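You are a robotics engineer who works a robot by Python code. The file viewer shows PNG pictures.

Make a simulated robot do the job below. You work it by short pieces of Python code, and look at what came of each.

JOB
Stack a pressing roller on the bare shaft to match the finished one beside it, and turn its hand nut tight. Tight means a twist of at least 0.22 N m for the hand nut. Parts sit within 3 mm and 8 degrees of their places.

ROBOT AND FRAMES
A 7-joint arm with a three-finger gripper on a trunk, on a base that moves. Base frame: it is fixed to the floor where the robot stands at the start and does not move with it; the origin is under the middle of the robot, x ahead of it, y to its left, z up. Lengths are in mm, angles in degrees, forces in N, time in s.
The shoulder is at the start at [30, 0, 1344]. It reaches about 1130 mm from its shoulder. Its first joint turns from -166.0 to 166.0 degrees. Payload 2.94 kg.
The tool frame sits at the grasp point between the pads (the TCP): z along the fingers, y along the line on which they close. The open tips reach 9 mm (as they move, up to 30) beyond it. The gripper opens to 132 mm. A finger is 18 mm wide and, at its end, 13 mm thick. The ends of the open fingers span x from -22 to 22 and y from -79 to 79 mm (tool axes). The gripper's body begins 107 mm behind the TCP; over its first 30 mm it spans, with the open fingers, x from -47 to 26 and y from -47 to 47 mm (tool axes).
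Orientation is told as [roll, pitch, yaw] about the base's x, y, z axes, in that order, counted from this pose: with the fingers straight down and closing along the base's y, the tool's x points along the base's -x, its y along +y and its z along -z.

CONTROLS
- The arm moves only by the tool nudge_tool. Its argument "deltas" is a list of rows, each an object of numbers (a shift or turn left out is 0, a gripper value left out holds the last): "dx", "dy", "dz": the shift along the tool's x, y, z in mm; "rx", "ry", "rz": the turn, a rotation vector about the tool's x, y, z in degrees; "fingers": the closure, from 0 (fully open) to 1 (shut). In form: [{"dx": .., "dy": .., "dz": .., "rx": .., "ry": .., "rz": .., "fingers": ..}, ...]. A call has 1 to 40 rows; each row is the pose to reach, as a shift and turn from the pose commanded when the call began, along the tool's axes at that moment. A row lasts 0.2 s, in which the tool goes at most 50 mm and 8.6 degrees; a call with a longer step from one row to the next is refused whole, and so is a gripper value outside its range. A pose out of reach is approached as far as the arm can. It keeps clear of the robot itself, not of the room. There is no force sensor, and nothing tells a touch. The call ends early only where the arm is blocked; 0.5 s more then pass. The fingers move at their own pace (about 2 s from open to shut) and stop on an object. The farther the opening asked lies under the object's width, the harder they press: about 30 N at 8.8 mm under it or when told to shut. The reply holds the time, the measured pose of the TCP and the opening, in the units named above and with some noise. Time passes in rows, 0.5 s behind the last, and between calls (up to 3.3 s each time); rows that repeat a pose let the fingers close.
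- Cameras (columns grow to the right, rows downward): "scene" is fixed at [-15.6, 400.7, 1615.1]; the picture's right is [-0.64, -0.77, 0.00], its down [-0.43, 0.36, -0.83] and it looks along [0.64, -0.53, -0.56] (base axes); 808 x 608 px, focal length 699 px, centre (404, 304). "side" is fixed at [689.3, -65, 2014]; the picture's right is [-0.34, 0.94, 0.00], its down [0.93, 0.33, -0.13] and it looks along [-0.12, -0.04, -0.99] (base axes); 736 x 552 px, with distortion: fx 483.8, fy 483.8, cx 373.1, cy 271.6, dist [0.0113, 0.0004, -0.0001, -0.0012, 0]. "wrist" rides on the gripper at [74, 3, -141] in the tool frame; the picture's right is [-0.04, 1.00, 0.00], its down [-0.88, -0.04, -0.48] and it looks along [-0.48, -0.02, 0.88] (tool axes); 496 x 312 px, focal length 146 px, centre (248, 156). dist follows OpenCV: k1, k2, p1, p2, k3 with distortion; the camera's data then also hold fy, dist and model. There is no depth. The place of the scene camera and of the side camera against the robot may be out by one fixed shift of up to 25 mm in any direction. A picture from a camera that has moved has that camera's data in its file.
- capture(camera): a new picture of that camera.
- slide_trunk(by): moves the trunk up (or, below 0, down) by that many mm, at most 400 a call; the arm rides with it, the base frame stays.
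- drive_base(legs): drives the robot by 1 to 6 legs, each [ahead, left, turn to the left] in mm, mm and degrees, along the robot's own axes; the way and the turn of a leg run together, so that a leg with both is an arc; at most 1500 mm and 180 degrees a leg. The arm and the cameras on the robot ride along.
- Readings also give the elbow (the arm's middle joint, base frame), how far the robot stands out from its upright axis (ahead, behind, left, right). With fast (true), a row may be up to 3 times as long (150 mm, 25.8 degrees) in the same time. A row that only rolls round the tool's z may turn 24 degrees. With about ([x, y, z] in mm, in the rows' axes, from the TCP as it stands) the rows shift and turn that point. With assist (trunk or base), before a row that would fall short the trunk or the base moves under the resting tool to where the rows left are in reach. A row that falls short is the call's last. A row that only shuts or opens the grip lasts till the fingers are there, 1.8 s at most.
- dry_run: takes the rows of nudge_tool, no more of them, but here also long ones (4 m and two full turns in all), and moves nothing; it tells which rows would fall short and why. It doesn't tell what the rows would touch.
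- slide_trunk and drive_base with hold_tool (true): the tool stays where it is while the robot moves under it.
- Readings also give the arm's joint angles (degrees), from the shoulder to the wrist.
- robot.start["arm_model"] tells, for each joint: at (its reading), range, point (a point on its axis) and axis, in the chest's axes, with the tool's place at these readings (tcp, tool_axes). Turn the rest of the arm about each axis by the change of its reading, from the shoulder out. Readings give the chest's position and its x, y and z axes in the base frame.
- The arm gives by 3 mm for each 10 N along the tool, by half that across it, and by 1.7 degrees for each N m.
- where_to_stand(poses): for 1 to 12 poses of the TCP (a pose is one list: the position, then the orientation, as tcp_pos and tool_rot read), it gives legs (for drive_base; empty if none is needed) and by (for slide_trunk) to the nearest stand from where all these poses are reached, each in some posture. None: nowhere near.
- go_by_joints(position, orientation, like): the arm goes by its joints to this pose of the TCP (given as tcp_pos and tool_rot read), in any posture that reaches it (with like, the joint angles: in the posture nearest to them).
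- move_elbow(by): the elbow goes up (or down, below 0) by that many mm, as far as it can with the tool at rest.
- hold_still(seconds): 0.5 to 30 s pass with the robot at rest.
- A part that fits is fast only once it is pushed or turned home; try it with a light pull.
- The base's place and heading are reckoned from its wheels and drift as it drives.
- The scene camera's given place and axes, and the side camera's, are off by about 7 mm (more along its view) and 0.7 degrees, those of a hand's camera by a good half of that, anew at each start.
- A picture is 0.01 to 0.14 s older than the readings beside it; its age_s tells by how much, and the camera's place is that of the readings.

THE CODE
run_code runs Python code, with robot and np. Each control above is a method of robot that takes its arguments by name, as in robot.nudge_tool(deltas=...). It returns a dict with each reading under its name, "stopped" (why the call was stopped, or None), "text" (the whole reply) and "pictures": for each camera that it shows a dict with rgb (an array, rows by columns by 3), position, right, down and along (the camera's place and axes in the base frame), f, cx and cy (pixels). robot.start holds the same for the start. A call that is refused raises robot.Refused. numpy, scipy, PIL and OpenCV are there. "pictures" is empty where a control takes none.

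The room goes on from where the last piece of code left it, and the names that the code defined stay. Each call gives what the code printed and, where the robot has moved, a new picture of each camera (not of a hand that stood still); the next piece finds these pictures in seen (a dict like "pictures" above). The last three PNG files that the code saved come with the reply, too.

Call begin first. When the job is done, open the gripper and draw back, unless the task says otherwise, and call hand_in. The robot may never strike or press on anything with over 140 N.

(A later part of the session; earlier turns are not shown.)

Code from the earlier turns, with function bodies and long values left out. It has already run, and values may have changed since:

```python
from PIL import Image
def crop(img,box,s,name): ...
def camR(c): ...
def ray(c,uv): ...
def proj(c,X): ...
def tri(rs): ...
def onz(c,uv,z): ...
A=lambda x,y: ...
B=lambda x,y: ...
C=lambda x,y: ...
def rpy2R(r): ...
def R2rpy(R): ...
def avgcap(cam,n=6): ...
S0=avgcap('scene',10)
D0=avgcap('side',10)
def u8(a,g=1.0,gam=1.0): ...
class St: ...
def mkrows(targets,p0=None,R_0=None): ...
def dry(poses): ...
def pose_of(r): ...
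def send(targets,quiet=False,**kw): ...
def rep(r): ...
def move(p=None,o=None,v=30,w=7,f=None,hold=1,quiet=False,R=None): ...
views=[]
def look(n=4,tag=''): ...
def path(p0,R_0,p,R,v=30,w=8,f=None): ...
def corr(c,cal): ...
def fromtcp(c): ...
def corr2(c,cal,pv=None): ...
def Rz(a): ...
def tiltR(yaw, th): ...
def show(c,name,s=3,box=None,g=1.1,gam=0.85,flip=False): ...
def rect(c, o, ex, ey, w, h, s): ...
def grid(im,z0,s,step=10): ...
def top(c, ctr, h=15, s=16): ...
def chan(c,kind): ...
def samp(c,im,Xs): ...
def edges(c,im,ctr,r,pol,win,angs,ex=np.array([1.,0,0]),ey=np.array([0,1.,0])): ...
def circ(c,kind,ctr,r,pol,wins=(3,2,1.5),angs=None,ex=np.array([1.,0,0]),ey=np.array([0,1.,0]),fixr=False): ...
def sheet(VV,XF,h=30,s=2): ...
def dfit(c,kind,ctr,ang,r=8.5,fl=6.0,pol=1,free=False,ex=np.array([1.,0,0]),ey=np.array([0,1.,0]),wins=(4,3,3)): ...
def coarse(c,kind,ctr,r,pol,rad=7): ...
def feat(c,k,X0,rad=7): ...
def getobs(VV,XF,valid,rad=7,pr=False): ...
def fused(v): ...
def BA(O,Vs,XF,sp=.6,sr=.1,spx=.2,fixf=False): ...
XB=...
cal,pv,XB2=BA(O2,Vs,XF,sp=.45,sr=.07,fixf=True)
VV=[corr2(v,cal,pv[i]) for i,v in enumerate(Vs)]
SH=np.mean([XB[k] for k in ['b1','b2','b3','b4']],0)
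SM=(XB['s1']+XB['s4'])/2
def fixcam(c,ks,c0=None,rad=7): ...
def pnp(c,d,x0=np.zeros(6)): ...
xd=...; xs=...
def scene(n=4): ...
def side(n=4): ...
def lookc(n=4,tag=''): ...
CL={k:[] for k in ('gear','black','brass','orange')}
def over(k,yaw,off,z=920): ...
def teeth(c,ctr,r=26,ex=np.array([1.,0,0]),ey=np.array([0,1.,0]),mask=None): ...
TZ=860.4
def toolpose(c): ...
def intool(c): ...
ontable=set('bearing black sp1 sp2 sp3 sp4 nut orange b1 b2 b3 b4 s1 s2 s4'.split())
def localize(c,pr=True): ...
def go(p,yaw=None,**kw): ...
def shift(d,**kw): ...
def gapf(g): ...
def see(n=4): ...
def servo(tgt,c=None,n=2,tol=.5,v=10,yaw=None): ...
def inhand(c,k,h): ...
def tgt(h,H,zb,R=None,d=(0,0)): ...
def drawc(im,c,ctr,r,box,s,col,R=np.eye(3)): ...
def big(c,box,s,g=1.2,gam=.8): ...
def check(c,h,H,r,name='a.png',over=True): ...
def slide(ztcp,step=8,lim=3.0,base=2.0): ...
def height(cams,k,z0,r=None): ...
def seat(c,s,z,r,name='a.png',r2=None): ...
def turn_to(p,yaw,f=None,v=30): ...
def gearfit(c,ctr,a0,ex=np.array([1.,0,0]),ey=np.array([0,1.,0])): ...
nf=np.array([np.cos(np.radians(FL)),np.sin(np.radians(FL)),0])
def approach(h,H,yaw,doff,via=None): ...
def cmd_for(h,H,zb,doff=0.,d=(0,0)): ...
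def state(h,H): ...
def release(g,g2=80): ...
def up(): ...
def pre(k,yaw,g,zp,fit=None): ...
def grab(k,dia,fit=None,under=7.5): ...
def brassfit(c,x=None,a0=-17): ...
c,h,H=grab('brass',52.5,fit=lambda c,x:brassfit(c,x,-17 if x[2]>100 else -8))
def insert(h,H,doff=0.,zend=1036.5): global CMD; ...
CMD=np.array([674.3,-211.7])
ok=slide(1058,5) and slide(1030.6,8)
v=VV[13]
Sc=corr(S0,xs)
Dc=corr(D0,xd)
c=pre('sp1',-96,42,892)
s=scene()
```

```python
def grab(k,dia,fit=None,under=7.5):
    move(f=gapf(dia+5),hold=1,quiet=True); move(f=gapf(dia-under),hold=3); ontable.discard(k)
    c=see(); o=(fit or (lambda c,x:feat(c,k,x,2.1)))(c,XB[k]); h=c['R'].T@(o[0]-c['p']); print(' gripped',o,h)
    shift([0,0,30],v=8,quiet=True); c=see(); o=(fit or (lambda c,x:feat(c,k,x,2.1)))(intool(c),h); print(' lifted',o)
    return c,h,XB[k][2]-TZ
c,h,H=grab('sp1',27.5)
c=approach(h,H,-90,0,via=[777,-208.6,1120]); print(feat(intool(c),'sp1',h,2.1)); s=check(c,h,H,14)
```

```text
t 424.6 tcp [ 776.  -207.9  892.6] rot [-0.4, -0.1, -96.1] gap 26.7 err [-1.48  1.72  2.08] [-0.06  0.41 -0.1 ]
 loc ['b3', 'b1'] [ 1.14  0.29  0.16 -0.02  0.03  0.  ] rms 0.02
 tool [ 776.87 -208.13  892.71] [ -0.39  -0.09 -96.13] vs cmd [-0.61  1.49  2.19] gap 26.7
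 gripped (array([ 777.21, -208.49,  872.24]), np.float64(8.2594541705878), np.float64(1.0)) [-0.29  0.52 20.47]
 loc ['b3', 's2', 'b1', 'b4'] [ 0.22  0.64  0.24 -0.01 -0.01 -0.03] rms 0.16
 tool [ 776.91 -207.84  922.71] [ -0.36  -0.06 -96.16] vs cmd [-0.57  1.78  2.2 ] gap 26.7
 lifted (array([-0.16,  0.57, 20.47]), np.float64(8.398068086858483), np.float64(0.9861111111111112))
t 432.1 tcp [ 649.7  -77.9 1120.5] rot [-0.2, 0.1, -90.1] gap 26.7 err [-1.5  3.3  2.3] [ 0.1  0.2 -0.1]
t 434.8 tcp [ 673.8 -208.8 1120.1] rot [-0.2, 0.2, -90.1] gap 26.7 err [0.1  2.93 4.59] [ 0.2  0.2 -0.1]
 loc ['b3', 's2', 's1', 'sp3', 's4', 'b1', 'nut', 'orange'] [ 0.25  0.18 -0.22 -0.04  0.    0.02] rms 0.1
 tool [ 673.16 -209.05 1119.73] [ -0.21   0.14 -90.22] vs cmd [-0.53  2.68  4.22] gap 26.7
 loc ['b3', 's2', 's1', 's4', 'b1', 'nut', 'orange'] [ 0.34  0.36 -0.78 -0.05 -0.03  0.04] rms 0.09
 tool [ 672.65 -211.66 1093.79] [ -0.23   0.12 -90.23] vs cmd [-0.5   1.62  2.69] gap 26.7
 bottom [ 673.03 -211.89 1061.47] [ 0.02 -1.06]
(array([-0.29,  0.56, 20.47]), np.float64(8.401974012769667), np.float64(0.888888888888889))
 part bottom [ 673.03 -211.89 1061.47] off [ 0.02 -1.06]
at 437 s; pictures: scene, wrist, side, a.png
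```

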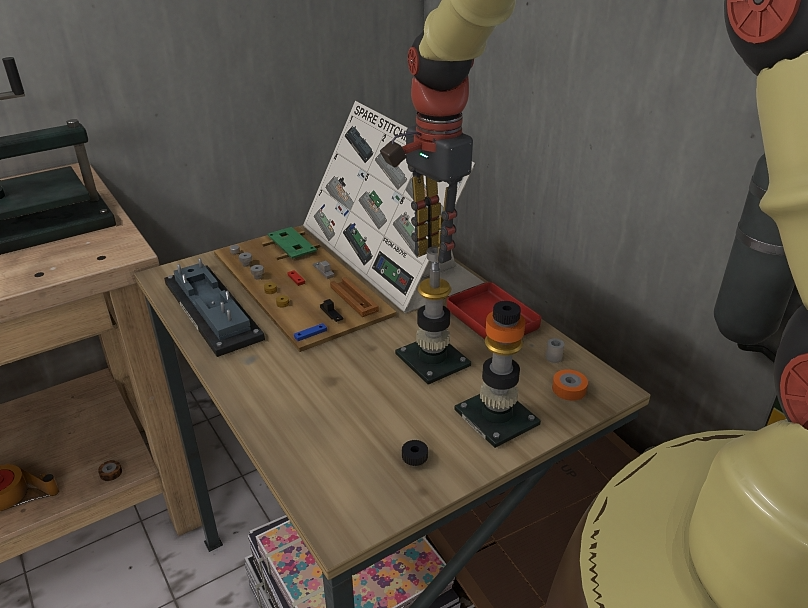

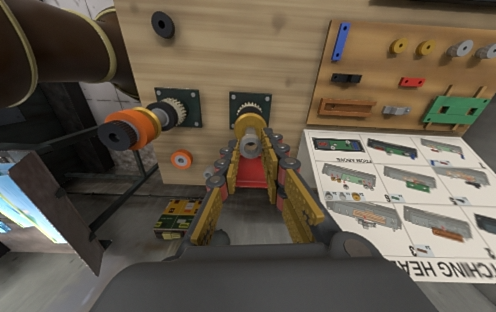

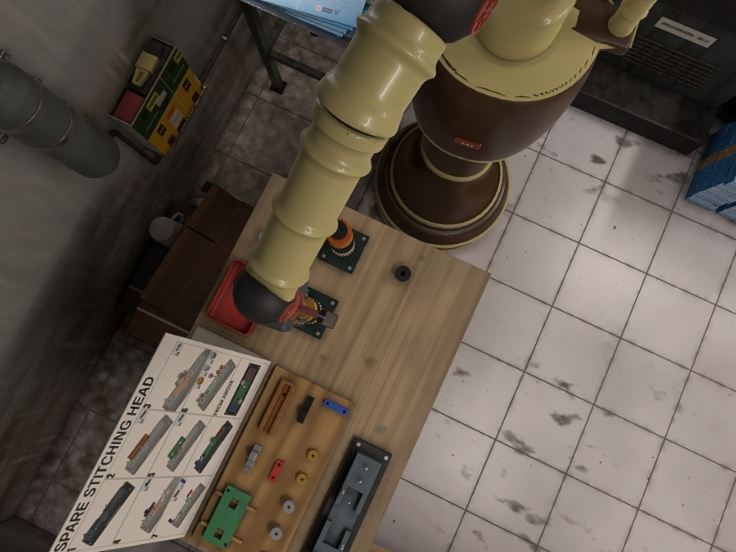

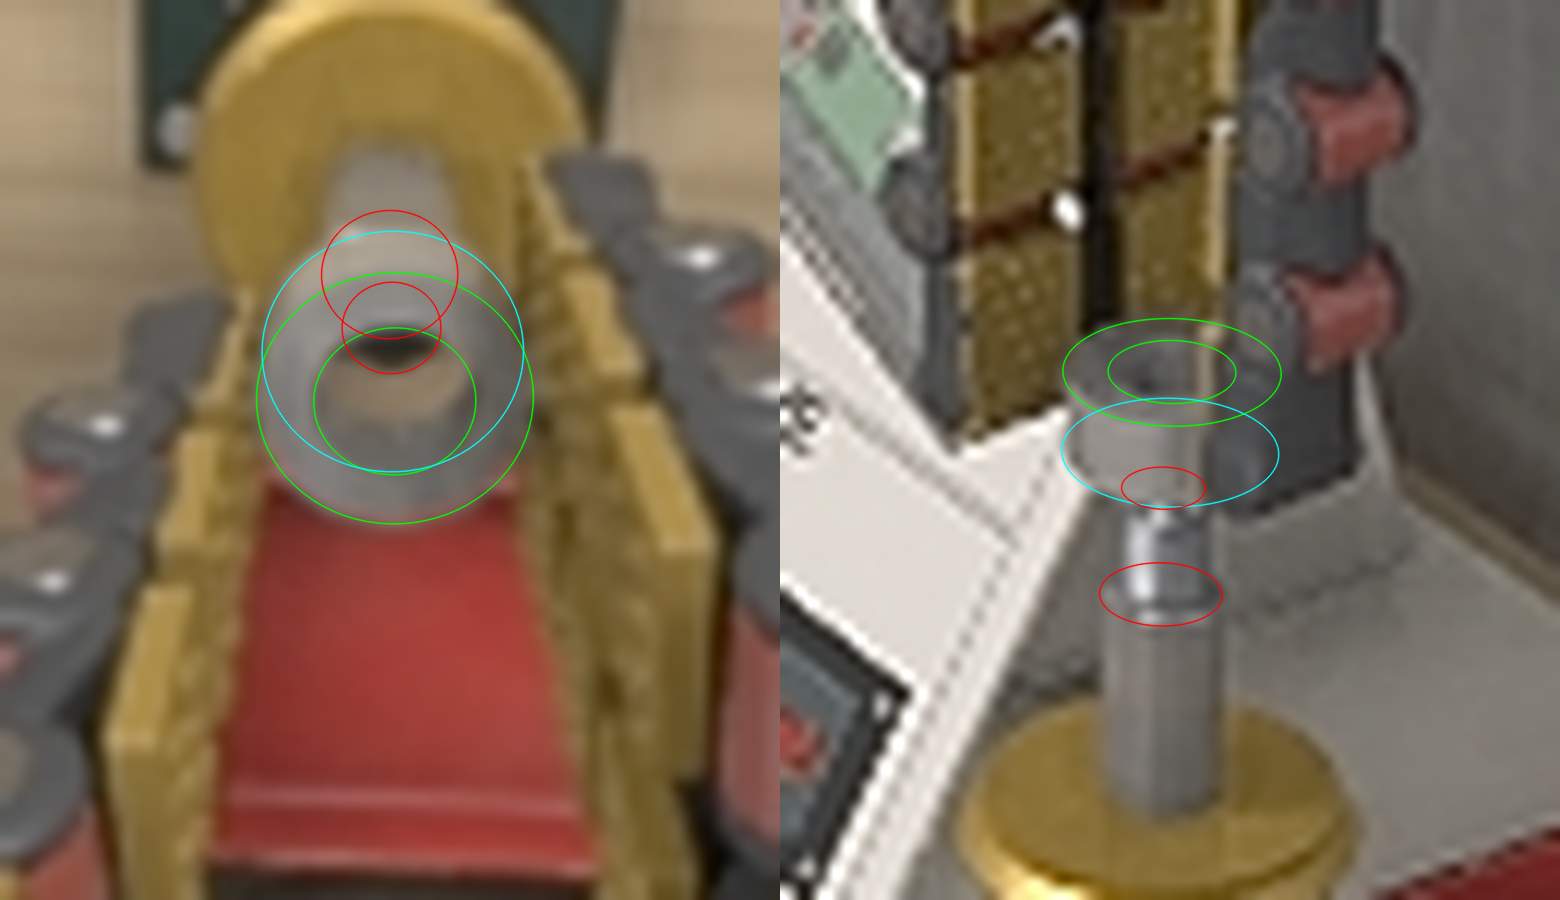

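```python
CMD=np.array([673.7,-212.3])
c,ok=insert(h,H); print(ok,CMD)
if ok: ok=slide(1012.5+h[2]+H,6); c=state(h,H)
if ok:
    c,s=release(26.7,60); seat(c,s,1023.3,14,'a.png'); up()
else: s=check(c,h,H,14)
```

```text
loc ['b3', 's2', 's1', 's4', 'b1', 'nut', 'orange'] [-0.01  0.24 -0.45 -0.03 -0.08  0.04] rms 0.11
 tool [ 672.27 -211.04 1093.64] [ -0.24   0.16 -90.22] vs cmd [-0.91  0.97  2.33] gap 26.7
 bottom [ 672.65 -211.24 1061.33] off [-0.36 -0.42] lag 0.3294406622285351
 loc ['b3', 's1', 's4', 'b1', 'nut', 'orange'] [ 0.33  0.51 -0.37 -0.07 -0.01  0.04] rms 0.11
 tool [ 671.77 -209.58 1091.33] [ -0.22   0.1  -90.23] vs cmd [-1.63  2.08  2.52] gap 26.7
 bottom [ 672.16 -209.82 1059.02] off [-0.85  1.  ] lag 0.5199677425812297
 loc ['b3', 's2', 's1', 's4', 'b1', 'nut', 'orange'] [ 0.41  0.48 -0.58 -0.06 -0.01  0.02] rms 0.12
 tool [ 672.62 -210.92 1085.  ] [ -0.2   0.1 -90.2] vs cmd [-1.21  1.17  2.69] gap 26.7
 bottom [ 673.03 -211.16 1052.69] off [ 0.01 -0.34] lag 0.6944973292825125
 loc ['b3', 's2', 's1', 's4', 'b1', 'nut', 'orange'] [ 0.38  0.89 -0.39 -0.02 -0.    0.03] rms 0.1
 tool [ 672.88 -210.89 1076.  ] [ -0.16   0.15 -90.26] vs cmd [-0.95  1.    3.19] gap 26.7
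 bottom [ 673.3  -211.1  1043.69] off [ 0.29 -0.28] lag 1.191502263869097
 loc ['b3', 's2', 's1', 's4', 'b1', 'nut', 'orange'] [ 0.01  0.   -0.73  0.01 -0.08  0.02] rms 0.09
 tool [ 672.83 -210.83 1069.19] [ -0.24   0.06 -90.25] vs cmd [-0.85  0.85  2.38] gap 26.7
 bottom [ 673.21 -211.09 1036.88] off [ 0.2  -0.27] lag 0.3789276452478134
True [ 674.2  -211.97]
  z 1064.2 err [-1.58  1.18  3.39] [-0.2, 0.0, -90.1]
  z 1057.0 err [-0.28  0.28  2.19] [-0.3, 0.0, -90.1]
  z 1052.0 err [-0.98  0.08  3.19] [-0.3, 0.0, -90.1]
  z 1046.6 err [0.12 0.88 3.79] [-0.2, 0.1, -90.1]
 loc ['b3', 's2', 's1', 's4', 'b1', 'nut', 'orange'] [-0.06  0.02 -0.37  0.01 -0.07  0.04] rms 0.07
 tool [ 672.87 -210.86 1046.58] [ -0.19   0.06 -90.23] vs cmd [-0.81  0.82  3.77] gap 26.7
 bottom [ 673.28 -211.12 1014.27] off [ 0.26 -0.3 ] lag 1.7691473757377025
t 452.1 tcp [ 672.9 -210.6 1044.6] rot [0.0, -0.1, -90.2] gap 60.3 err [-0.78  1.08  1.79] [-0.1  0.  -0.2]
 loc ['b3', 's2', 's1', 's4', 'b1', 'nut', 'orange'] [-0.07  0.48 -0.35 -0.03 -0.04 -0.01] rms 0.09
 tool [ 673.05 -210.22 1045.48] [  0.    -0.16 -90.24] vs cmd [-0.63  1.46  2.67] gap 60.3
at 454 s; pictures: scene, wrist, side, a.png
```

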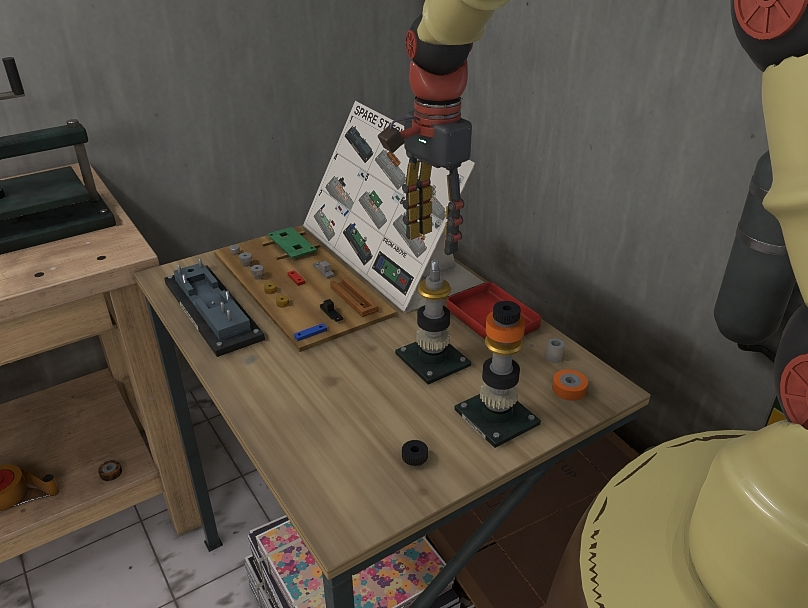

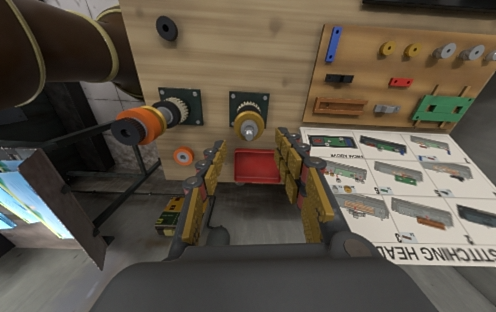

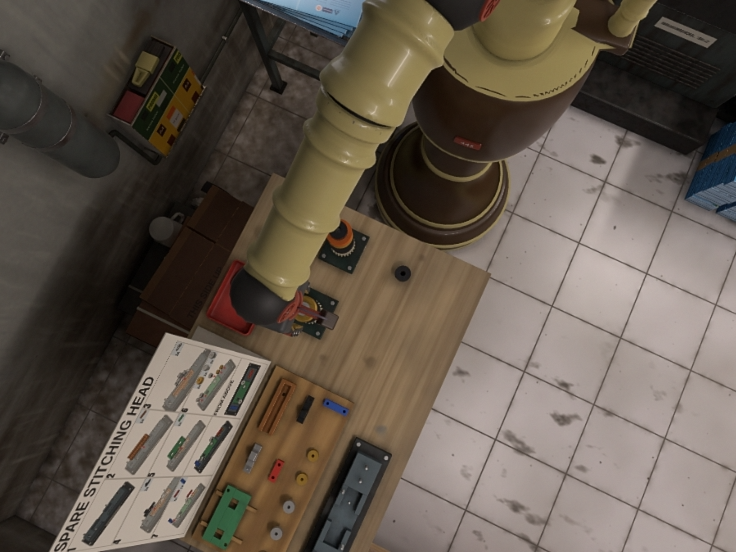

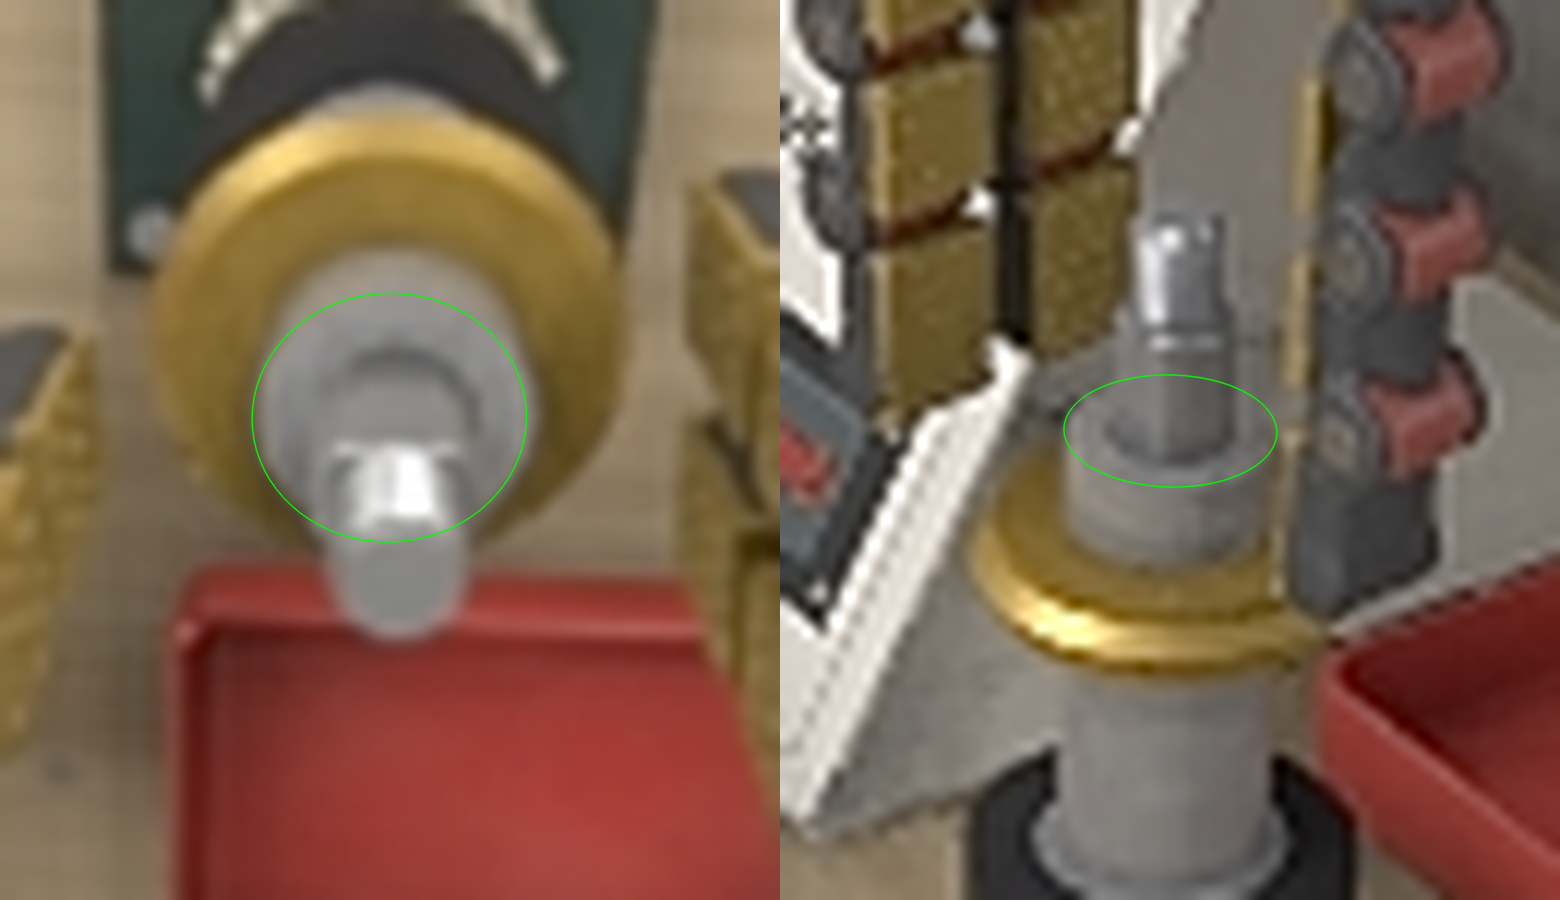

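```python
X_,e_=tri([ray(Sc,(740,335)),ray(Dc,(112,168))]); print('cylinder bottom',X_,e_)
print(tri([ray(Sc,(776,196)),ray(Dc,(28,105))]))
if X_[1]<-600:
    go([673,-211,1135],quiet=True); go([474,-405,1135],quiet=True); go([474,-405,930],v=25); CL['orange'].append(see(5))
    go([474,-425,930],v=15,quiet=True); CL['orange'].append(see(5))
    turn_to([430,-391,930],-126); CL['orange'].append(see(5))
    ims=[u8(top(c,[474.3,-331.4,880.5],30,7),1,1) for c in CL['orange']]
    Image.fromarray(np.hstack(ims)).save('a.png')
    rs=[]
    for c in CL['orange']:
        o=dfit(c,'L',[474.3,-331.4,880.5],None,r=8,fl=6,wins=(3,2.5,2.5)); print(o, feat(c,'orange',np.array([474.3,-331.4,880.5]),2.1))
```

```text
cylinder bottom [ 471.01 -916.49  692.16] [np.float64(10.430772429327869), np.float64(10.430772429327865)]
(array([ 467.53, -899.16, 1035.89]), [np.float64(5.127646150308494), np.float64(5.127646150308347)])
t 459.8 tcp [ 473.8 -405.   930.6] rot [0.0, -0.1, -90.2] gap 60.3 err [-1.4  1.2  2.4] [-0.1  0.  -0.2]
 loc ['sp3', 'orange'] [-0.67  1.75  0.3  -0.07 -0.   -0.3 ] rms 0.36
 tool [ 473.38 -406.79  930.82] [ -0.1   -0.17 -89.97] vs cmd [-1.82 -0.59  2.62] gap 60.3
 loc ['sp3', 'orange'] [-0.24  1.67  0.06 -0.06  0.02 -0.7 ] rms 0.13
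 tool [ 474.32 -426.71  929.98] [ -0.21  -0.16 -89.6 ] vs cmd [-0.88 -0.51  1.78] gap 60.3
t 463.2 tcp [ 430.  -391.1  929.1] rot [0.1, -0.1, -126.0] gap 60.3 err [-1.2  1.1  0.9] [-0.14 -0.02  0.  ]
 loc ['sp3', 'orange'] [-0.21  1.31  0.22 -0.06  0.01 -0.08] rms 0.43
 tool [ 428.78 -391.47  929.98] [   0.05   -0.17 -125.86] vs cmd [-2.42  0.73  1.78] gap 60.3
(array([ 474.42, -330.56,  880.5 ]), np.float64(-105.0527992247454), 8, 6, np.float64(0.9222222222222223)) (array([ 474.42, -330.63,  880.5 ]), np.float64(17.076103763796745), np.float64(1.0))
(array([ 474.45, -331.34,  880.5 ]), np.float64(-103.08467550045754), 8, 6, np.float64(1.0)) (array([ 474.46, -331.44,  880.5 ]), np.float64(17.018927244327614), np.float64(1.0))
(array([ 474.91, -330.64,  880.5 ]), np.float64(-100.42665406006552), 8, 6, np.float64(0.9888888888888889)) (array([ 474.89, -330.63,  880.5 ]), np.float64(17.014411567814513), np.float64(1.0))
at 464 s; pictures: scene, wrist, side, a.png
```

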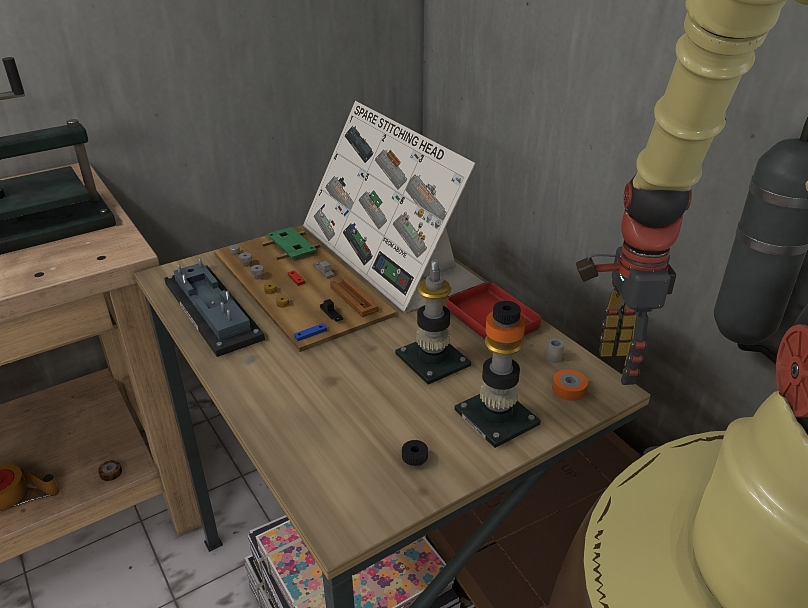

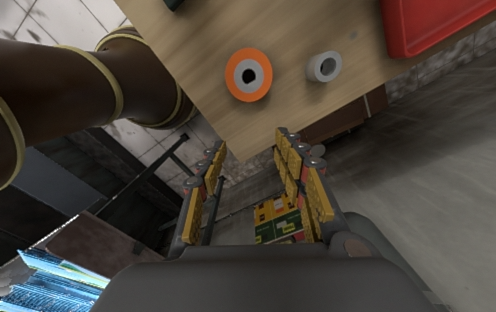

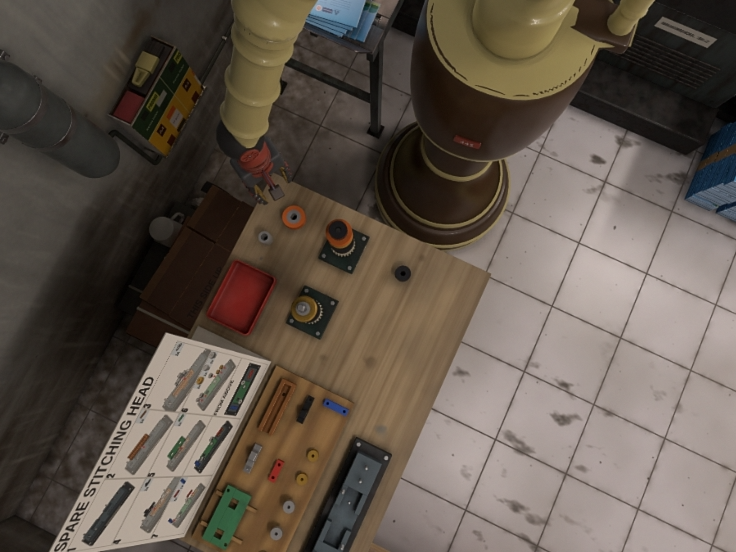

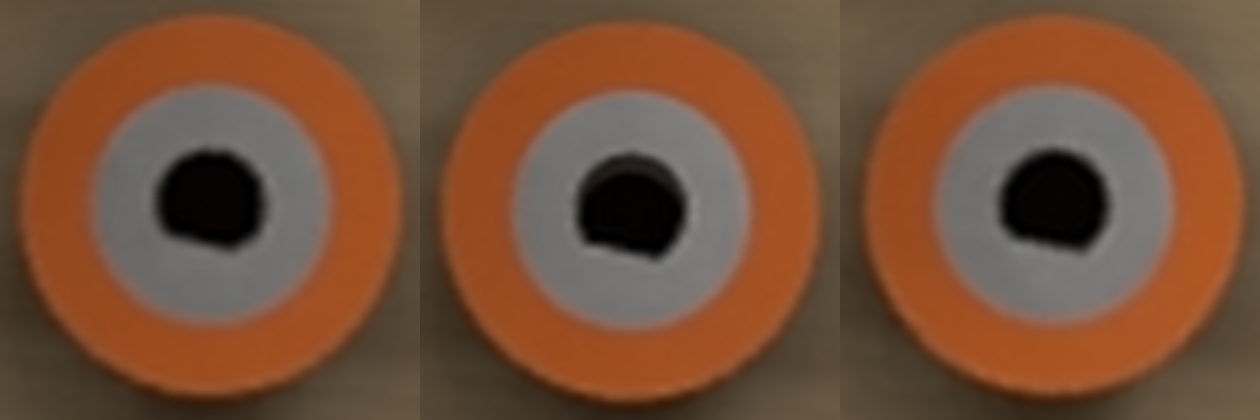

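```python
ontable-= {'orange','sp3'}
XB['orange']=np.array([474.6,-330.0,880.5])
nv0=len(views)-3
turn_to([440,-380,1000],-126); 
c=pre('orange',83,78,893); show(c,'b.png',8,(188,90,308,200))
rs=[]
for v in views[nv0:]:
    cc=corr2(fused(v),cal); o=feat(cc,'orange',XB['orange'],2.8); print(o, dfit(cc,'L',o[0],-103,r=8,fl=6,wins=(3,2.5,2.5))[1:]); rs.append(ray(cc,proj(cc,o[0])[0]))
print(tri(rs))
```

```text
t 464.8 tcp [ 440.9 -378.4  999.9] rot [0.1, -0.1, -125.9] gap 60.3 err [-0.3  2.8  1.7] [-0.14 -0.02  0.1 ]
t 470.6 tcp [ 475.3 -328.6 1000.4] rot [0.1, -0.2, 83.3] gap 78.1 err [-0.5  2.6  2.2] [0.21 0.08 0.3 ]
 loc ['s1', 's4'] [-0.3  -0.27 -0.07  0.   -0.02  0.06] rms 0.13
 tool [ 474.   -329.46  923.09] [ 0.21 -0.15 82.92] vs cmd [-1.8   1.74  2.39] gap 78.1
 part (array([ 475.1 , -329.83,  880.5 ]), np.float64(17.281812670460447), np.float64(1.0))
 loc ['s4'] [ 0.01  0.01 -0.   -0.    0.   -0.  ] rms 0.0
 tool [ 475.6  -329.97  896.45] [ 0.16 -0.18 82.97] vs cmd [-1.3   1.6   1.84] gap 78.1
 loc ['s4'] [ 0.43 -0.25  0.15  0.03  0.04 -0.01] rms 0.02
 tool [ 475.47 -330.12  893.05] [ 0.21 -0.18 82.98] vs cmd [-0.93  1.3   1.89] gap 78.1
 part (array([ 475.26, -330.26,  880.5 ]), np.float64(17.268902270143474), np.float64(1.0)) in tool [ 0.2   0.15 12.55]
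(array([ 475.69, -328.79,  880.5 ]), np.float64(17.024599184310237), np.float64(1.0)) (np.float64(-102.95357433484094), 8, 6, np.float64(0.9111111111111111))
(array([ 476.04, -329.87,  880.5 ]), np.float64(16.96361241201558), np.float64(1.0)) (np.float64(-103.68276468272896), 8, 6, np.float64(1.0))
(array([ 476.03, -329.7 ,  880.5 ]), np.float64(16.97386744373809), np.float64(1.0)) (np.float64(-101.16553110361713), 8, 6, np.float64(0.9888888888888889))
(array([ 474.82, -329.45,  880.5 ]), np.float64(17.28382673244348), np.float64(1.0)) (np.float64(-101.11168713818454), 8, 6, np.float64(1.0))
(array([ 475.21, -330.15,  880.5 ]), np.float64(17.264165518377435), np.float64(1.0)) (np.float64(-100.46644615313232), 8, 6, np.float64(1.0))
(array([ 475.85, -329.99,  880.5 ]), np.float64(17.29980593072683), np.float64(1.0)) (np.float64(-101.0761473701875), 8, 6, np.float64(1.0))
(array([ 475.65, -329.33,  879.19]), [np.float64(0.5451279057608855), np.float64(0.5669714907295695), np.float64(0.5380549665305596), np.float64(0.8571087303332945), np.float64(0.39374311029894454), np.float64(0.2770240570153024)])
at 475 s; pictures: scene, wrist, side, b.png
```

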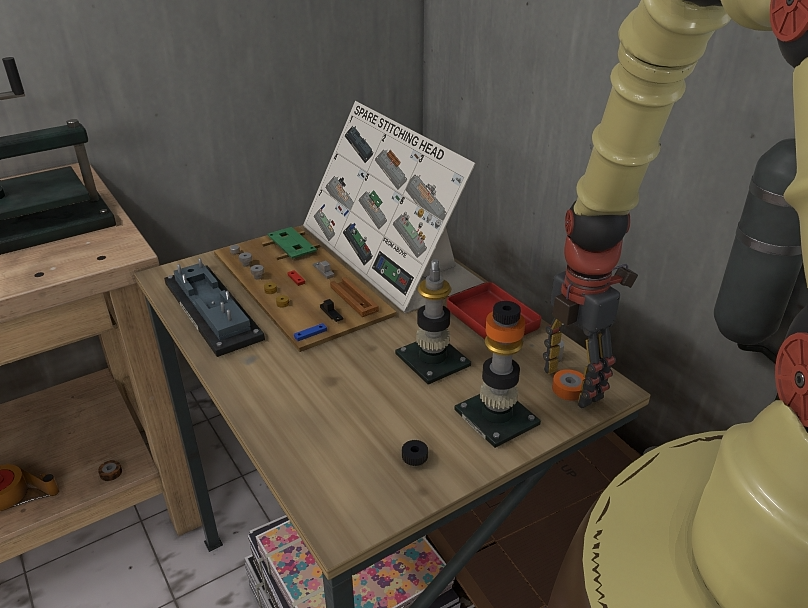

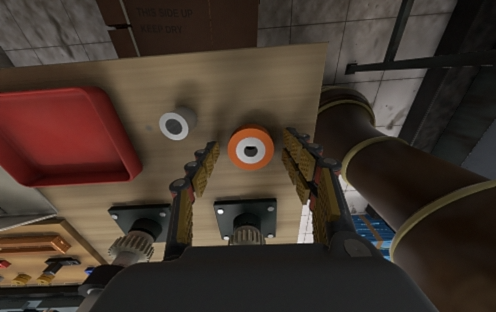

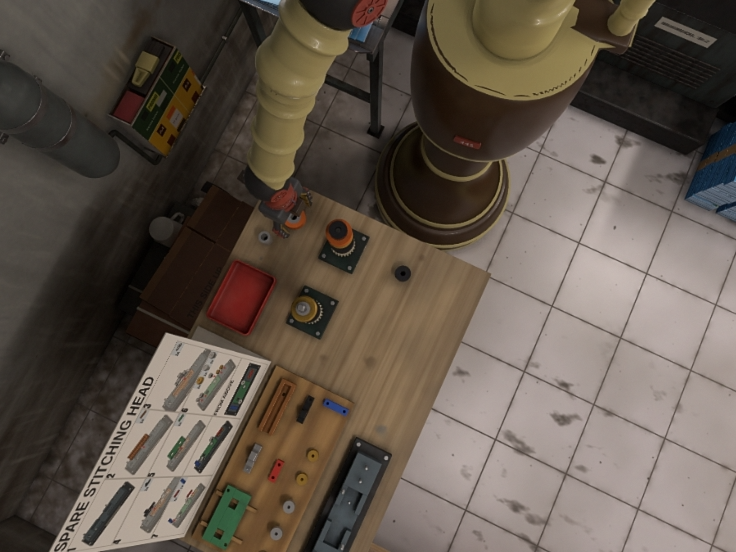

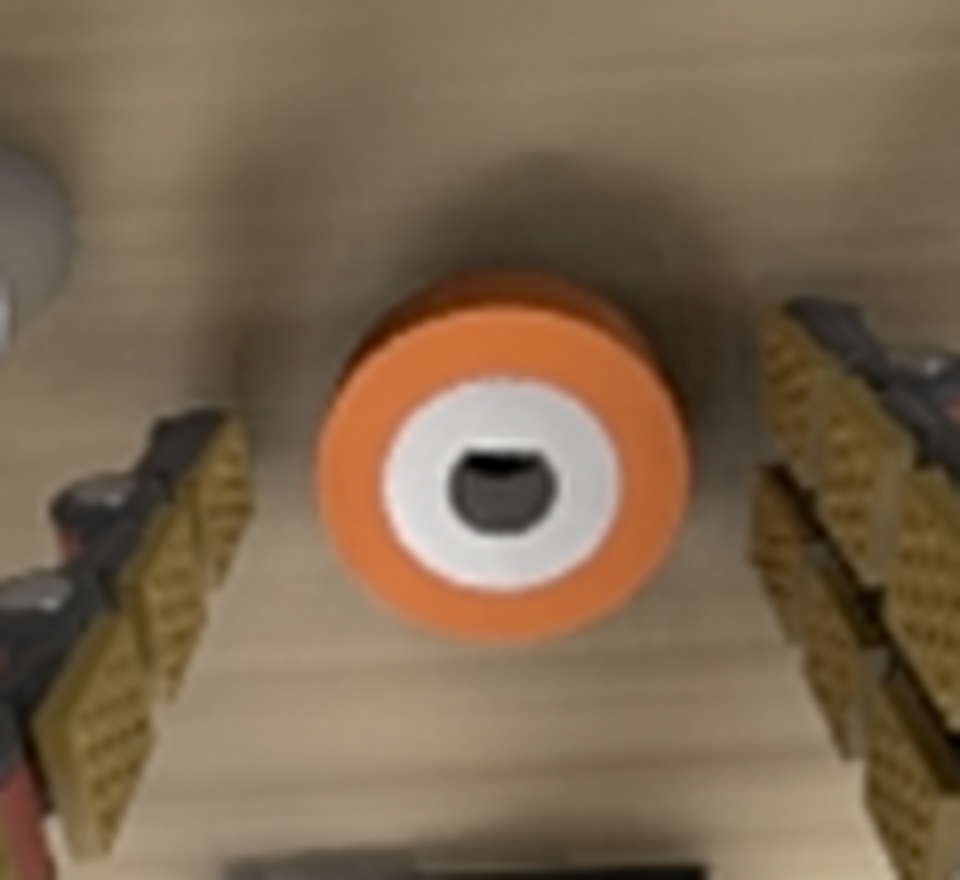

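```python
XB['orange']=np.array([475.4,-330.0,880.2])
c,h,H=grab('orange',54.5)
go([475.4,-330,1140],v=25,quiet=True); turn_to([600,-250,1140],-91)
c=approach(h,H,-91,.7); print(feat(intool(c),'orange',h,2.1),dfit(intool(c),'L',h,5,r=8,fl=6)); s=check(c,h,H,27)
```

```text
t 477.8 tcp [ 476.7 -329.4  894.9] rot [-0.1, 0.0, 83.0] gap 53.3 err [0.3  2.02 3.74] [-0.01 -0.1   0.  ]
 loc ['s4'] [ 0.52 -0.49  0.21  0.05  0.04 -0.01] rms 0.03
 tool [ 475.32 -330.51  894.12] [-0.11  0.09 83.02] vs cmd [-1.08  0.91  2.96] gap 53.3
 gripped (array([ 475.03, -330.15,  880.2 ]), np.float64(17.36716947359582), np.float64(1.0)) [-0.35  0.36 13.92]
 loc ['b2', 's4'] [-0.23  0.08 -0.3  -0.02 -0.04  0.02] rms 0.04
 tool [ 475.57 -330.19  921.15] [-0.13 -0.03 82.95] vs cmd [-0.83  1.23 -0.01] gap 53.3
 lifted (array([-0.33,  0.35, 13.92]), np.float64(17.380442207147585), np.float64(1.0))
t 487.3 tcp [ 602.  -250.9 1139.3] rot [0.1, -0.3, -91.0] gap 53.3 err [0.8 0.3 1.1] [-0.3  -0.09  0.  ]
t 489.3 tcp [ 650.6  -80.3 1119.4] rot [0.1, 0.0, -91.0] gap 53.3 err [-0.6  0.9  1.2] [-0.  -0.1 -0. ]
t 491.4 tcp [ 673.1 -210.9 1118.6] rot [0.2, 0.0, -91.0] gap 53.3 err [-0.83  0.07  1.68] [-0.  -0.2 -0. ]
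 loc ['b3', 's2', 's1', 's4', 'b1', 'nut'] [ 0.13  0.19 -0.33 -0.01 -0.01  0.01] rms 0.08
 tool [ 673.07 -210.53 1118.37] [  0.1    0.05 -91.03] vs cmd [-0.87  0.45  1.45] gap 53.3
 loc ['b3', 's2', 's1', 's4', 'b1', 'nut'] [-0.   -0.01 -0.01  0.01 -0.01  0.01] rms 0.08
 tool [ 672.81 -207.65 1097.92] [  0.07  -0.02 -90.99] vs cmd [-0.74  2.6   2.65] gap 53.3
 bottom [ 673.2  -208.01 1064.2 ] [0.18 2.81]
(array([-0.22,  0.42, 13.92]), np.float64(17.024667883384172), np.float64(1.0)) (array([-0.13,  0.38, 13.92]), np.float64(4.150351187616138), 8, 6, np.float64(0.9222222222222223))
 part bottom [ 673.2  -208.01 1064.2 ] off [0.18 2.81]
at 494 s; pictures: scene, wrist, side, a.png
```

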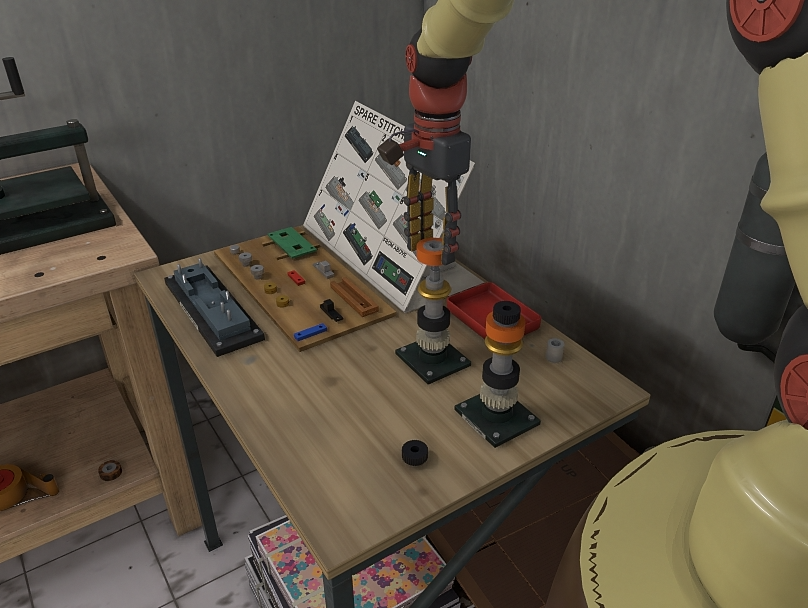

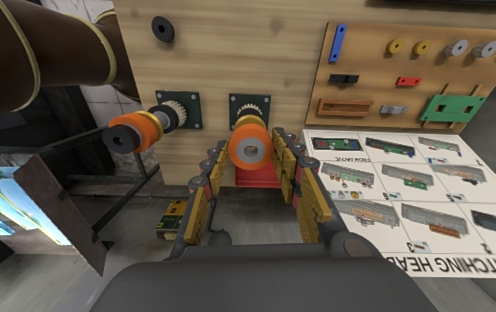

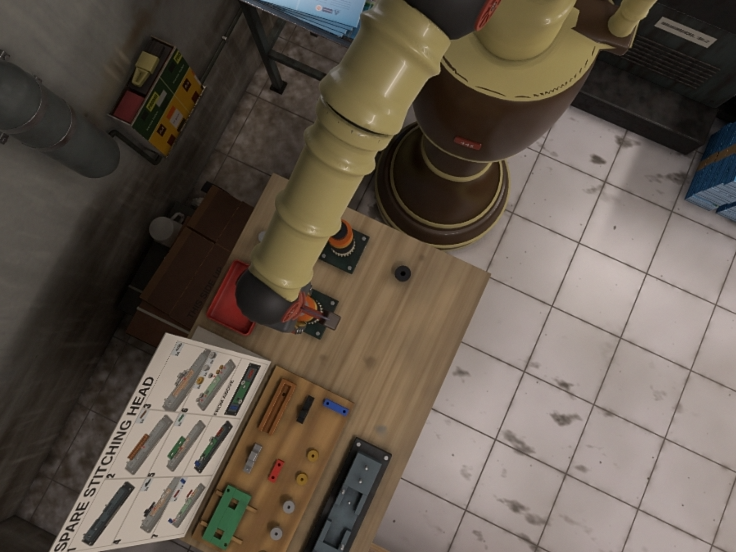

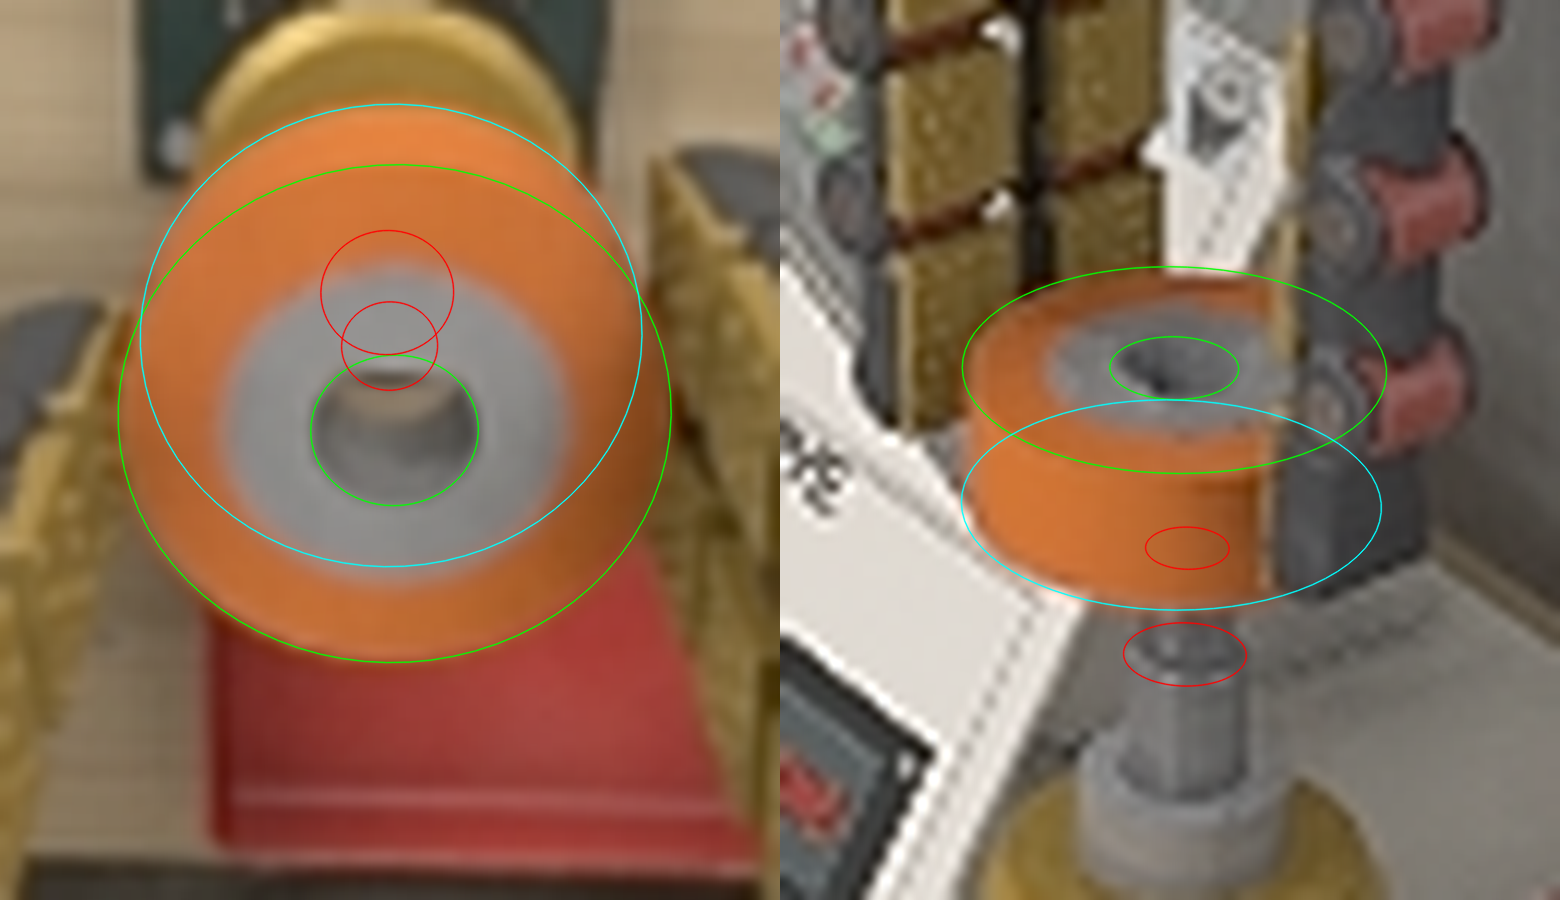

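```python
h=np.array([-.05,.38,13.4]); H=20; CMD=np.array([673.9,-212.3])
c,ok=insert(h,H,.6); print(ok,CMD); s=check(c,h,H,27)
```

```text
loc ['b3', 's2', 's1', 's4', 'b1', 'nut'] [ 0.2   0.51 -0.22 -0.03  0.    0.03] rms 0.08
 tool [ 672.93 -210.27 1094.61] [  0.07   0.02 -91.04] vs cmd [-0.66  1.37  2.21] gap 53.3
 bottom [ 673.35 -210.32 1061.21] off [0.33 0.5 ] lag 0.21387347946392765
 loc ['b3', 's2', 's1', 's4', 'b1', 'nut'] [ 0.62  0.48 -0.05 -0.05  0.03  0.04] rms 0.1
 tool [ 672.25 -209.75 1093.39] [  0.16  -0.06 -91.02] vs cmd [-1.17  1.75  3.49] gap 53.3
 bottom [ 672.72 -209.84 1059.99] off [-0.29  0.98] lag 1.491319870480993
 loc ['b3', 's2', 's1', 's4', 'b1', 'nut'] [-0.35  0.23 -1.14 -0.01 -0.07 -0.03] rms 0.1
 tool [ 672.24 -209.95 1085.55] [  0.06   0.   -91.02] vs cmd [-1.35  1.67  2.15] gap 53.3
 bottom [ 672.66 -210.   1052.15] off [-0.35  0.82] lag 0.15201007805421796
 loc ['b3', 's1', 's4', 'b1', 'nut'] [-0.01  0.59 -0.84 -0.02 -0.03 -0.  ] rms 0.09
 tool [ 673.35 -211.35 1076.69] [  0.06   0.07 -91.02] vs cmd [-0.35  0.89  2.79] gap 53.3
 bottom [ 673.77 -211.37 1043.29] off [ 0.75 -0.55] lag 0.7913320778884554
 loc ['b3', 's2', 's1', 'b1', 'nut'] [ 0.17  0.23 -0.42 -0.01 -0.02  0.02] rms 0.11
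 tool [ 672.17 -210.17 1070.25] [  0.15  -0.05 -91.01] vs cmd [-1.16  1.73  2.35] gap 53.3
 bottom [ 672.63 -210.26 1036.85] off [-0.38  0.56] lag 0.34612741448017914
True [ 673.7  -211.95]
 part bottom [ 672.63 -210.26 1036.85] off [-0.38  0.56]
at 502 s; pictures: scene, wrist, side, a.png
```

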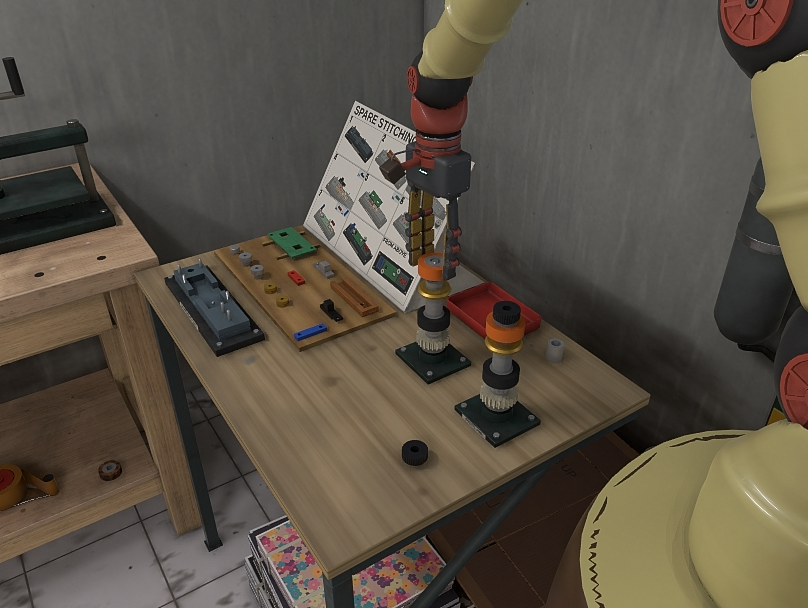

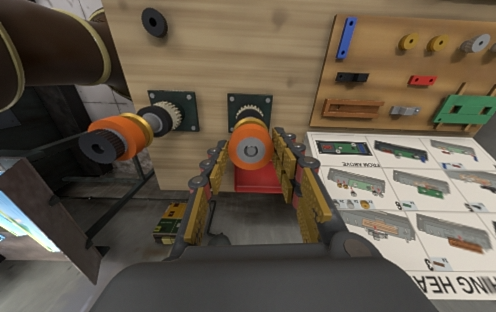

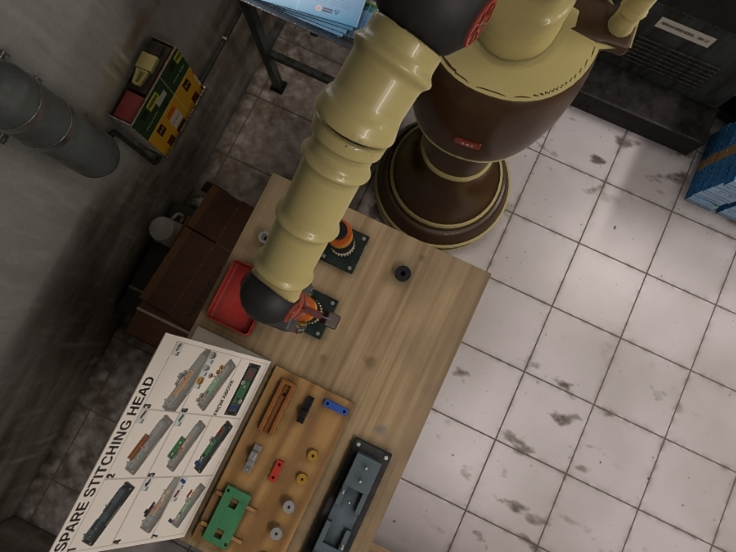

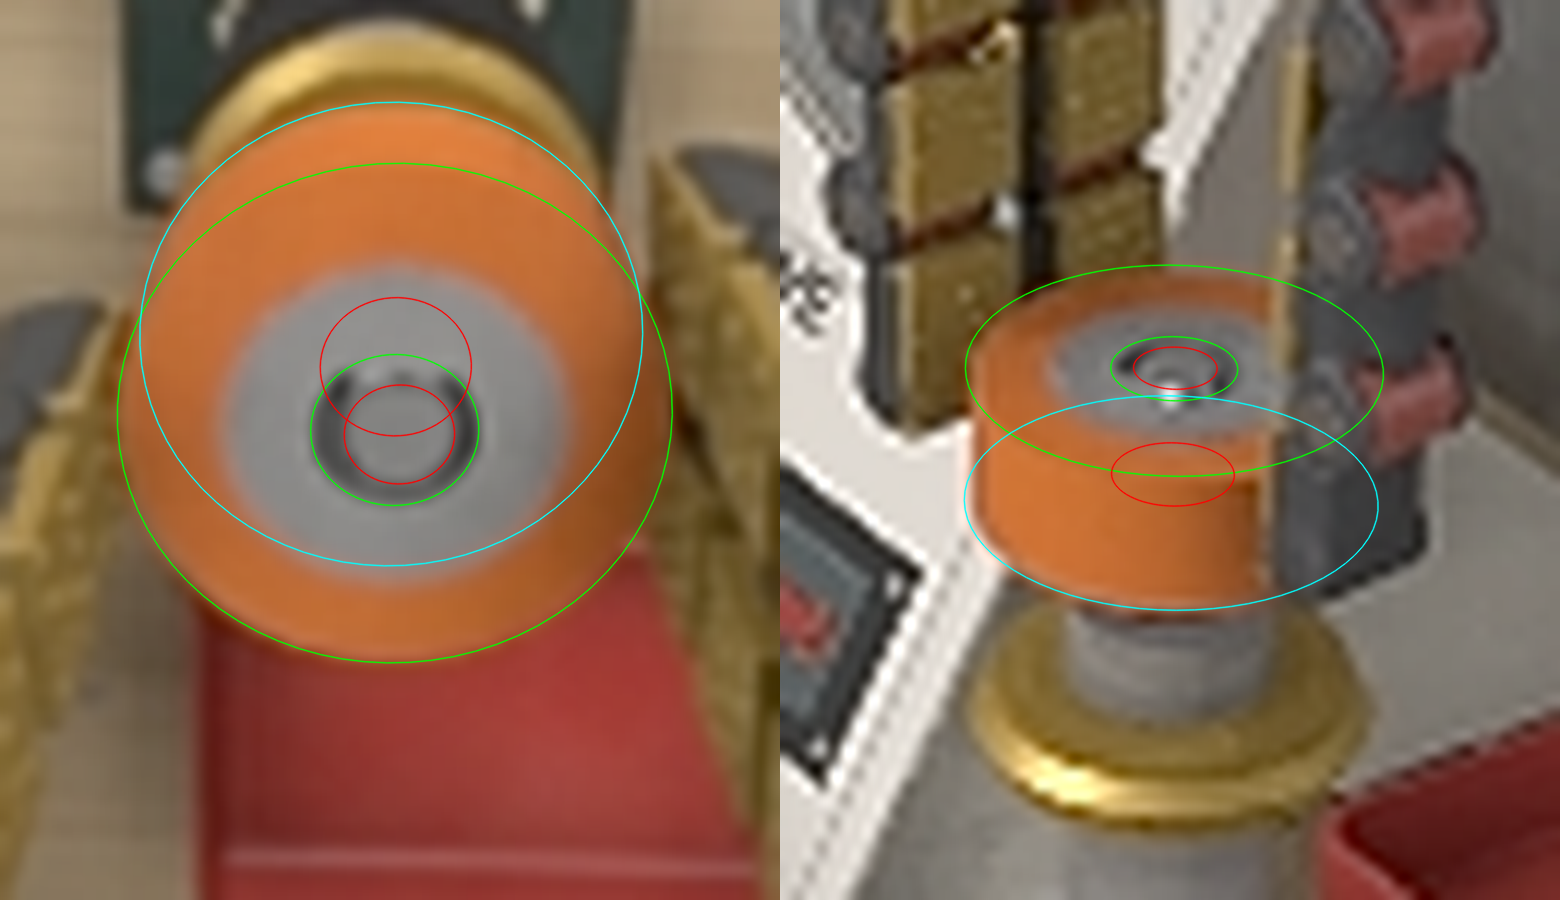

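```python
ok=slide(1058,4); c=state(h,H)
if ok:
    c,s=release(53.3,80); seat(c,s,1043.5,27,'a.png',17.2); up()
    go([640,-60,1120],quiet=True); turn_to([600,40,1020],-90)
    s=scene(8); ims=[]
    for C_ in (SM,SH):
        d=C_[:2]-s['position'][:2]; d/=np.linalg.norm(d)
        ims.append(grid(u8(rect(s,[C_[0],C_[1],1090],[d[1],-d[0],0],[0,0,-1],(-45,45),(0,250),4.5),1.3,.8).copy(),1090,4.5))
    Image.fromarray(np.hstack(ims)).save('b.png')
```

```text
z 1065.1 err [-0.52  1.1   1.2 ] [0.1, 0.1, -91.0]
  z 1061.6 err [-0.12  1.8   1.7 ] [-0.1, 0.0, -91.0]
  z 1058.8 err [0.28 2.1  2.8 ] [0.0, 0.0, -91.0]
 loc ['b3', 's2', 's1', 's4', 'b1', 'nut'] [-0.53 -0.14  0.3   0.01 -0.05  0.01] rms 0.1
 tool [ 672.75 -210.11 1057.98] [ -0.05   0.03 -91.04] vs cmd [-0.57  1.78  1.98] gap 53.3
 bottom [ 673.1  -210.15 1024.58] off [0.09 0.67] lag -0.01848859316760354
t 507.0 tcp [ 673.7 -209.5 1059.1] rot [-0.1, 0.1, -91.0] gap 79.7 err [0.38 2.4  3.1 ] [0.1 0.1 0. ]
 loc ['b3', 's2', 's1', 's4', 'b1', 'nut'] [-0.07 -0.39  0.27  0.03  0.    0.01] rms 0.11
 tool [ 672.87 -209.73 1058.47] [ -0.13   0.1  -91.03] vs cmd [-0.45  2.17  2.47] gap 79.7
t 512.3 tcp [ 600.8   40.8 1020.1] rot [-0.2, 0.0, -89.9] gap 79.7 err [-0.4  2.   1.9] [-0.   0.2  0.1]
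at 512 s; pictures: scene, wrist, side, a.png, b.png
```

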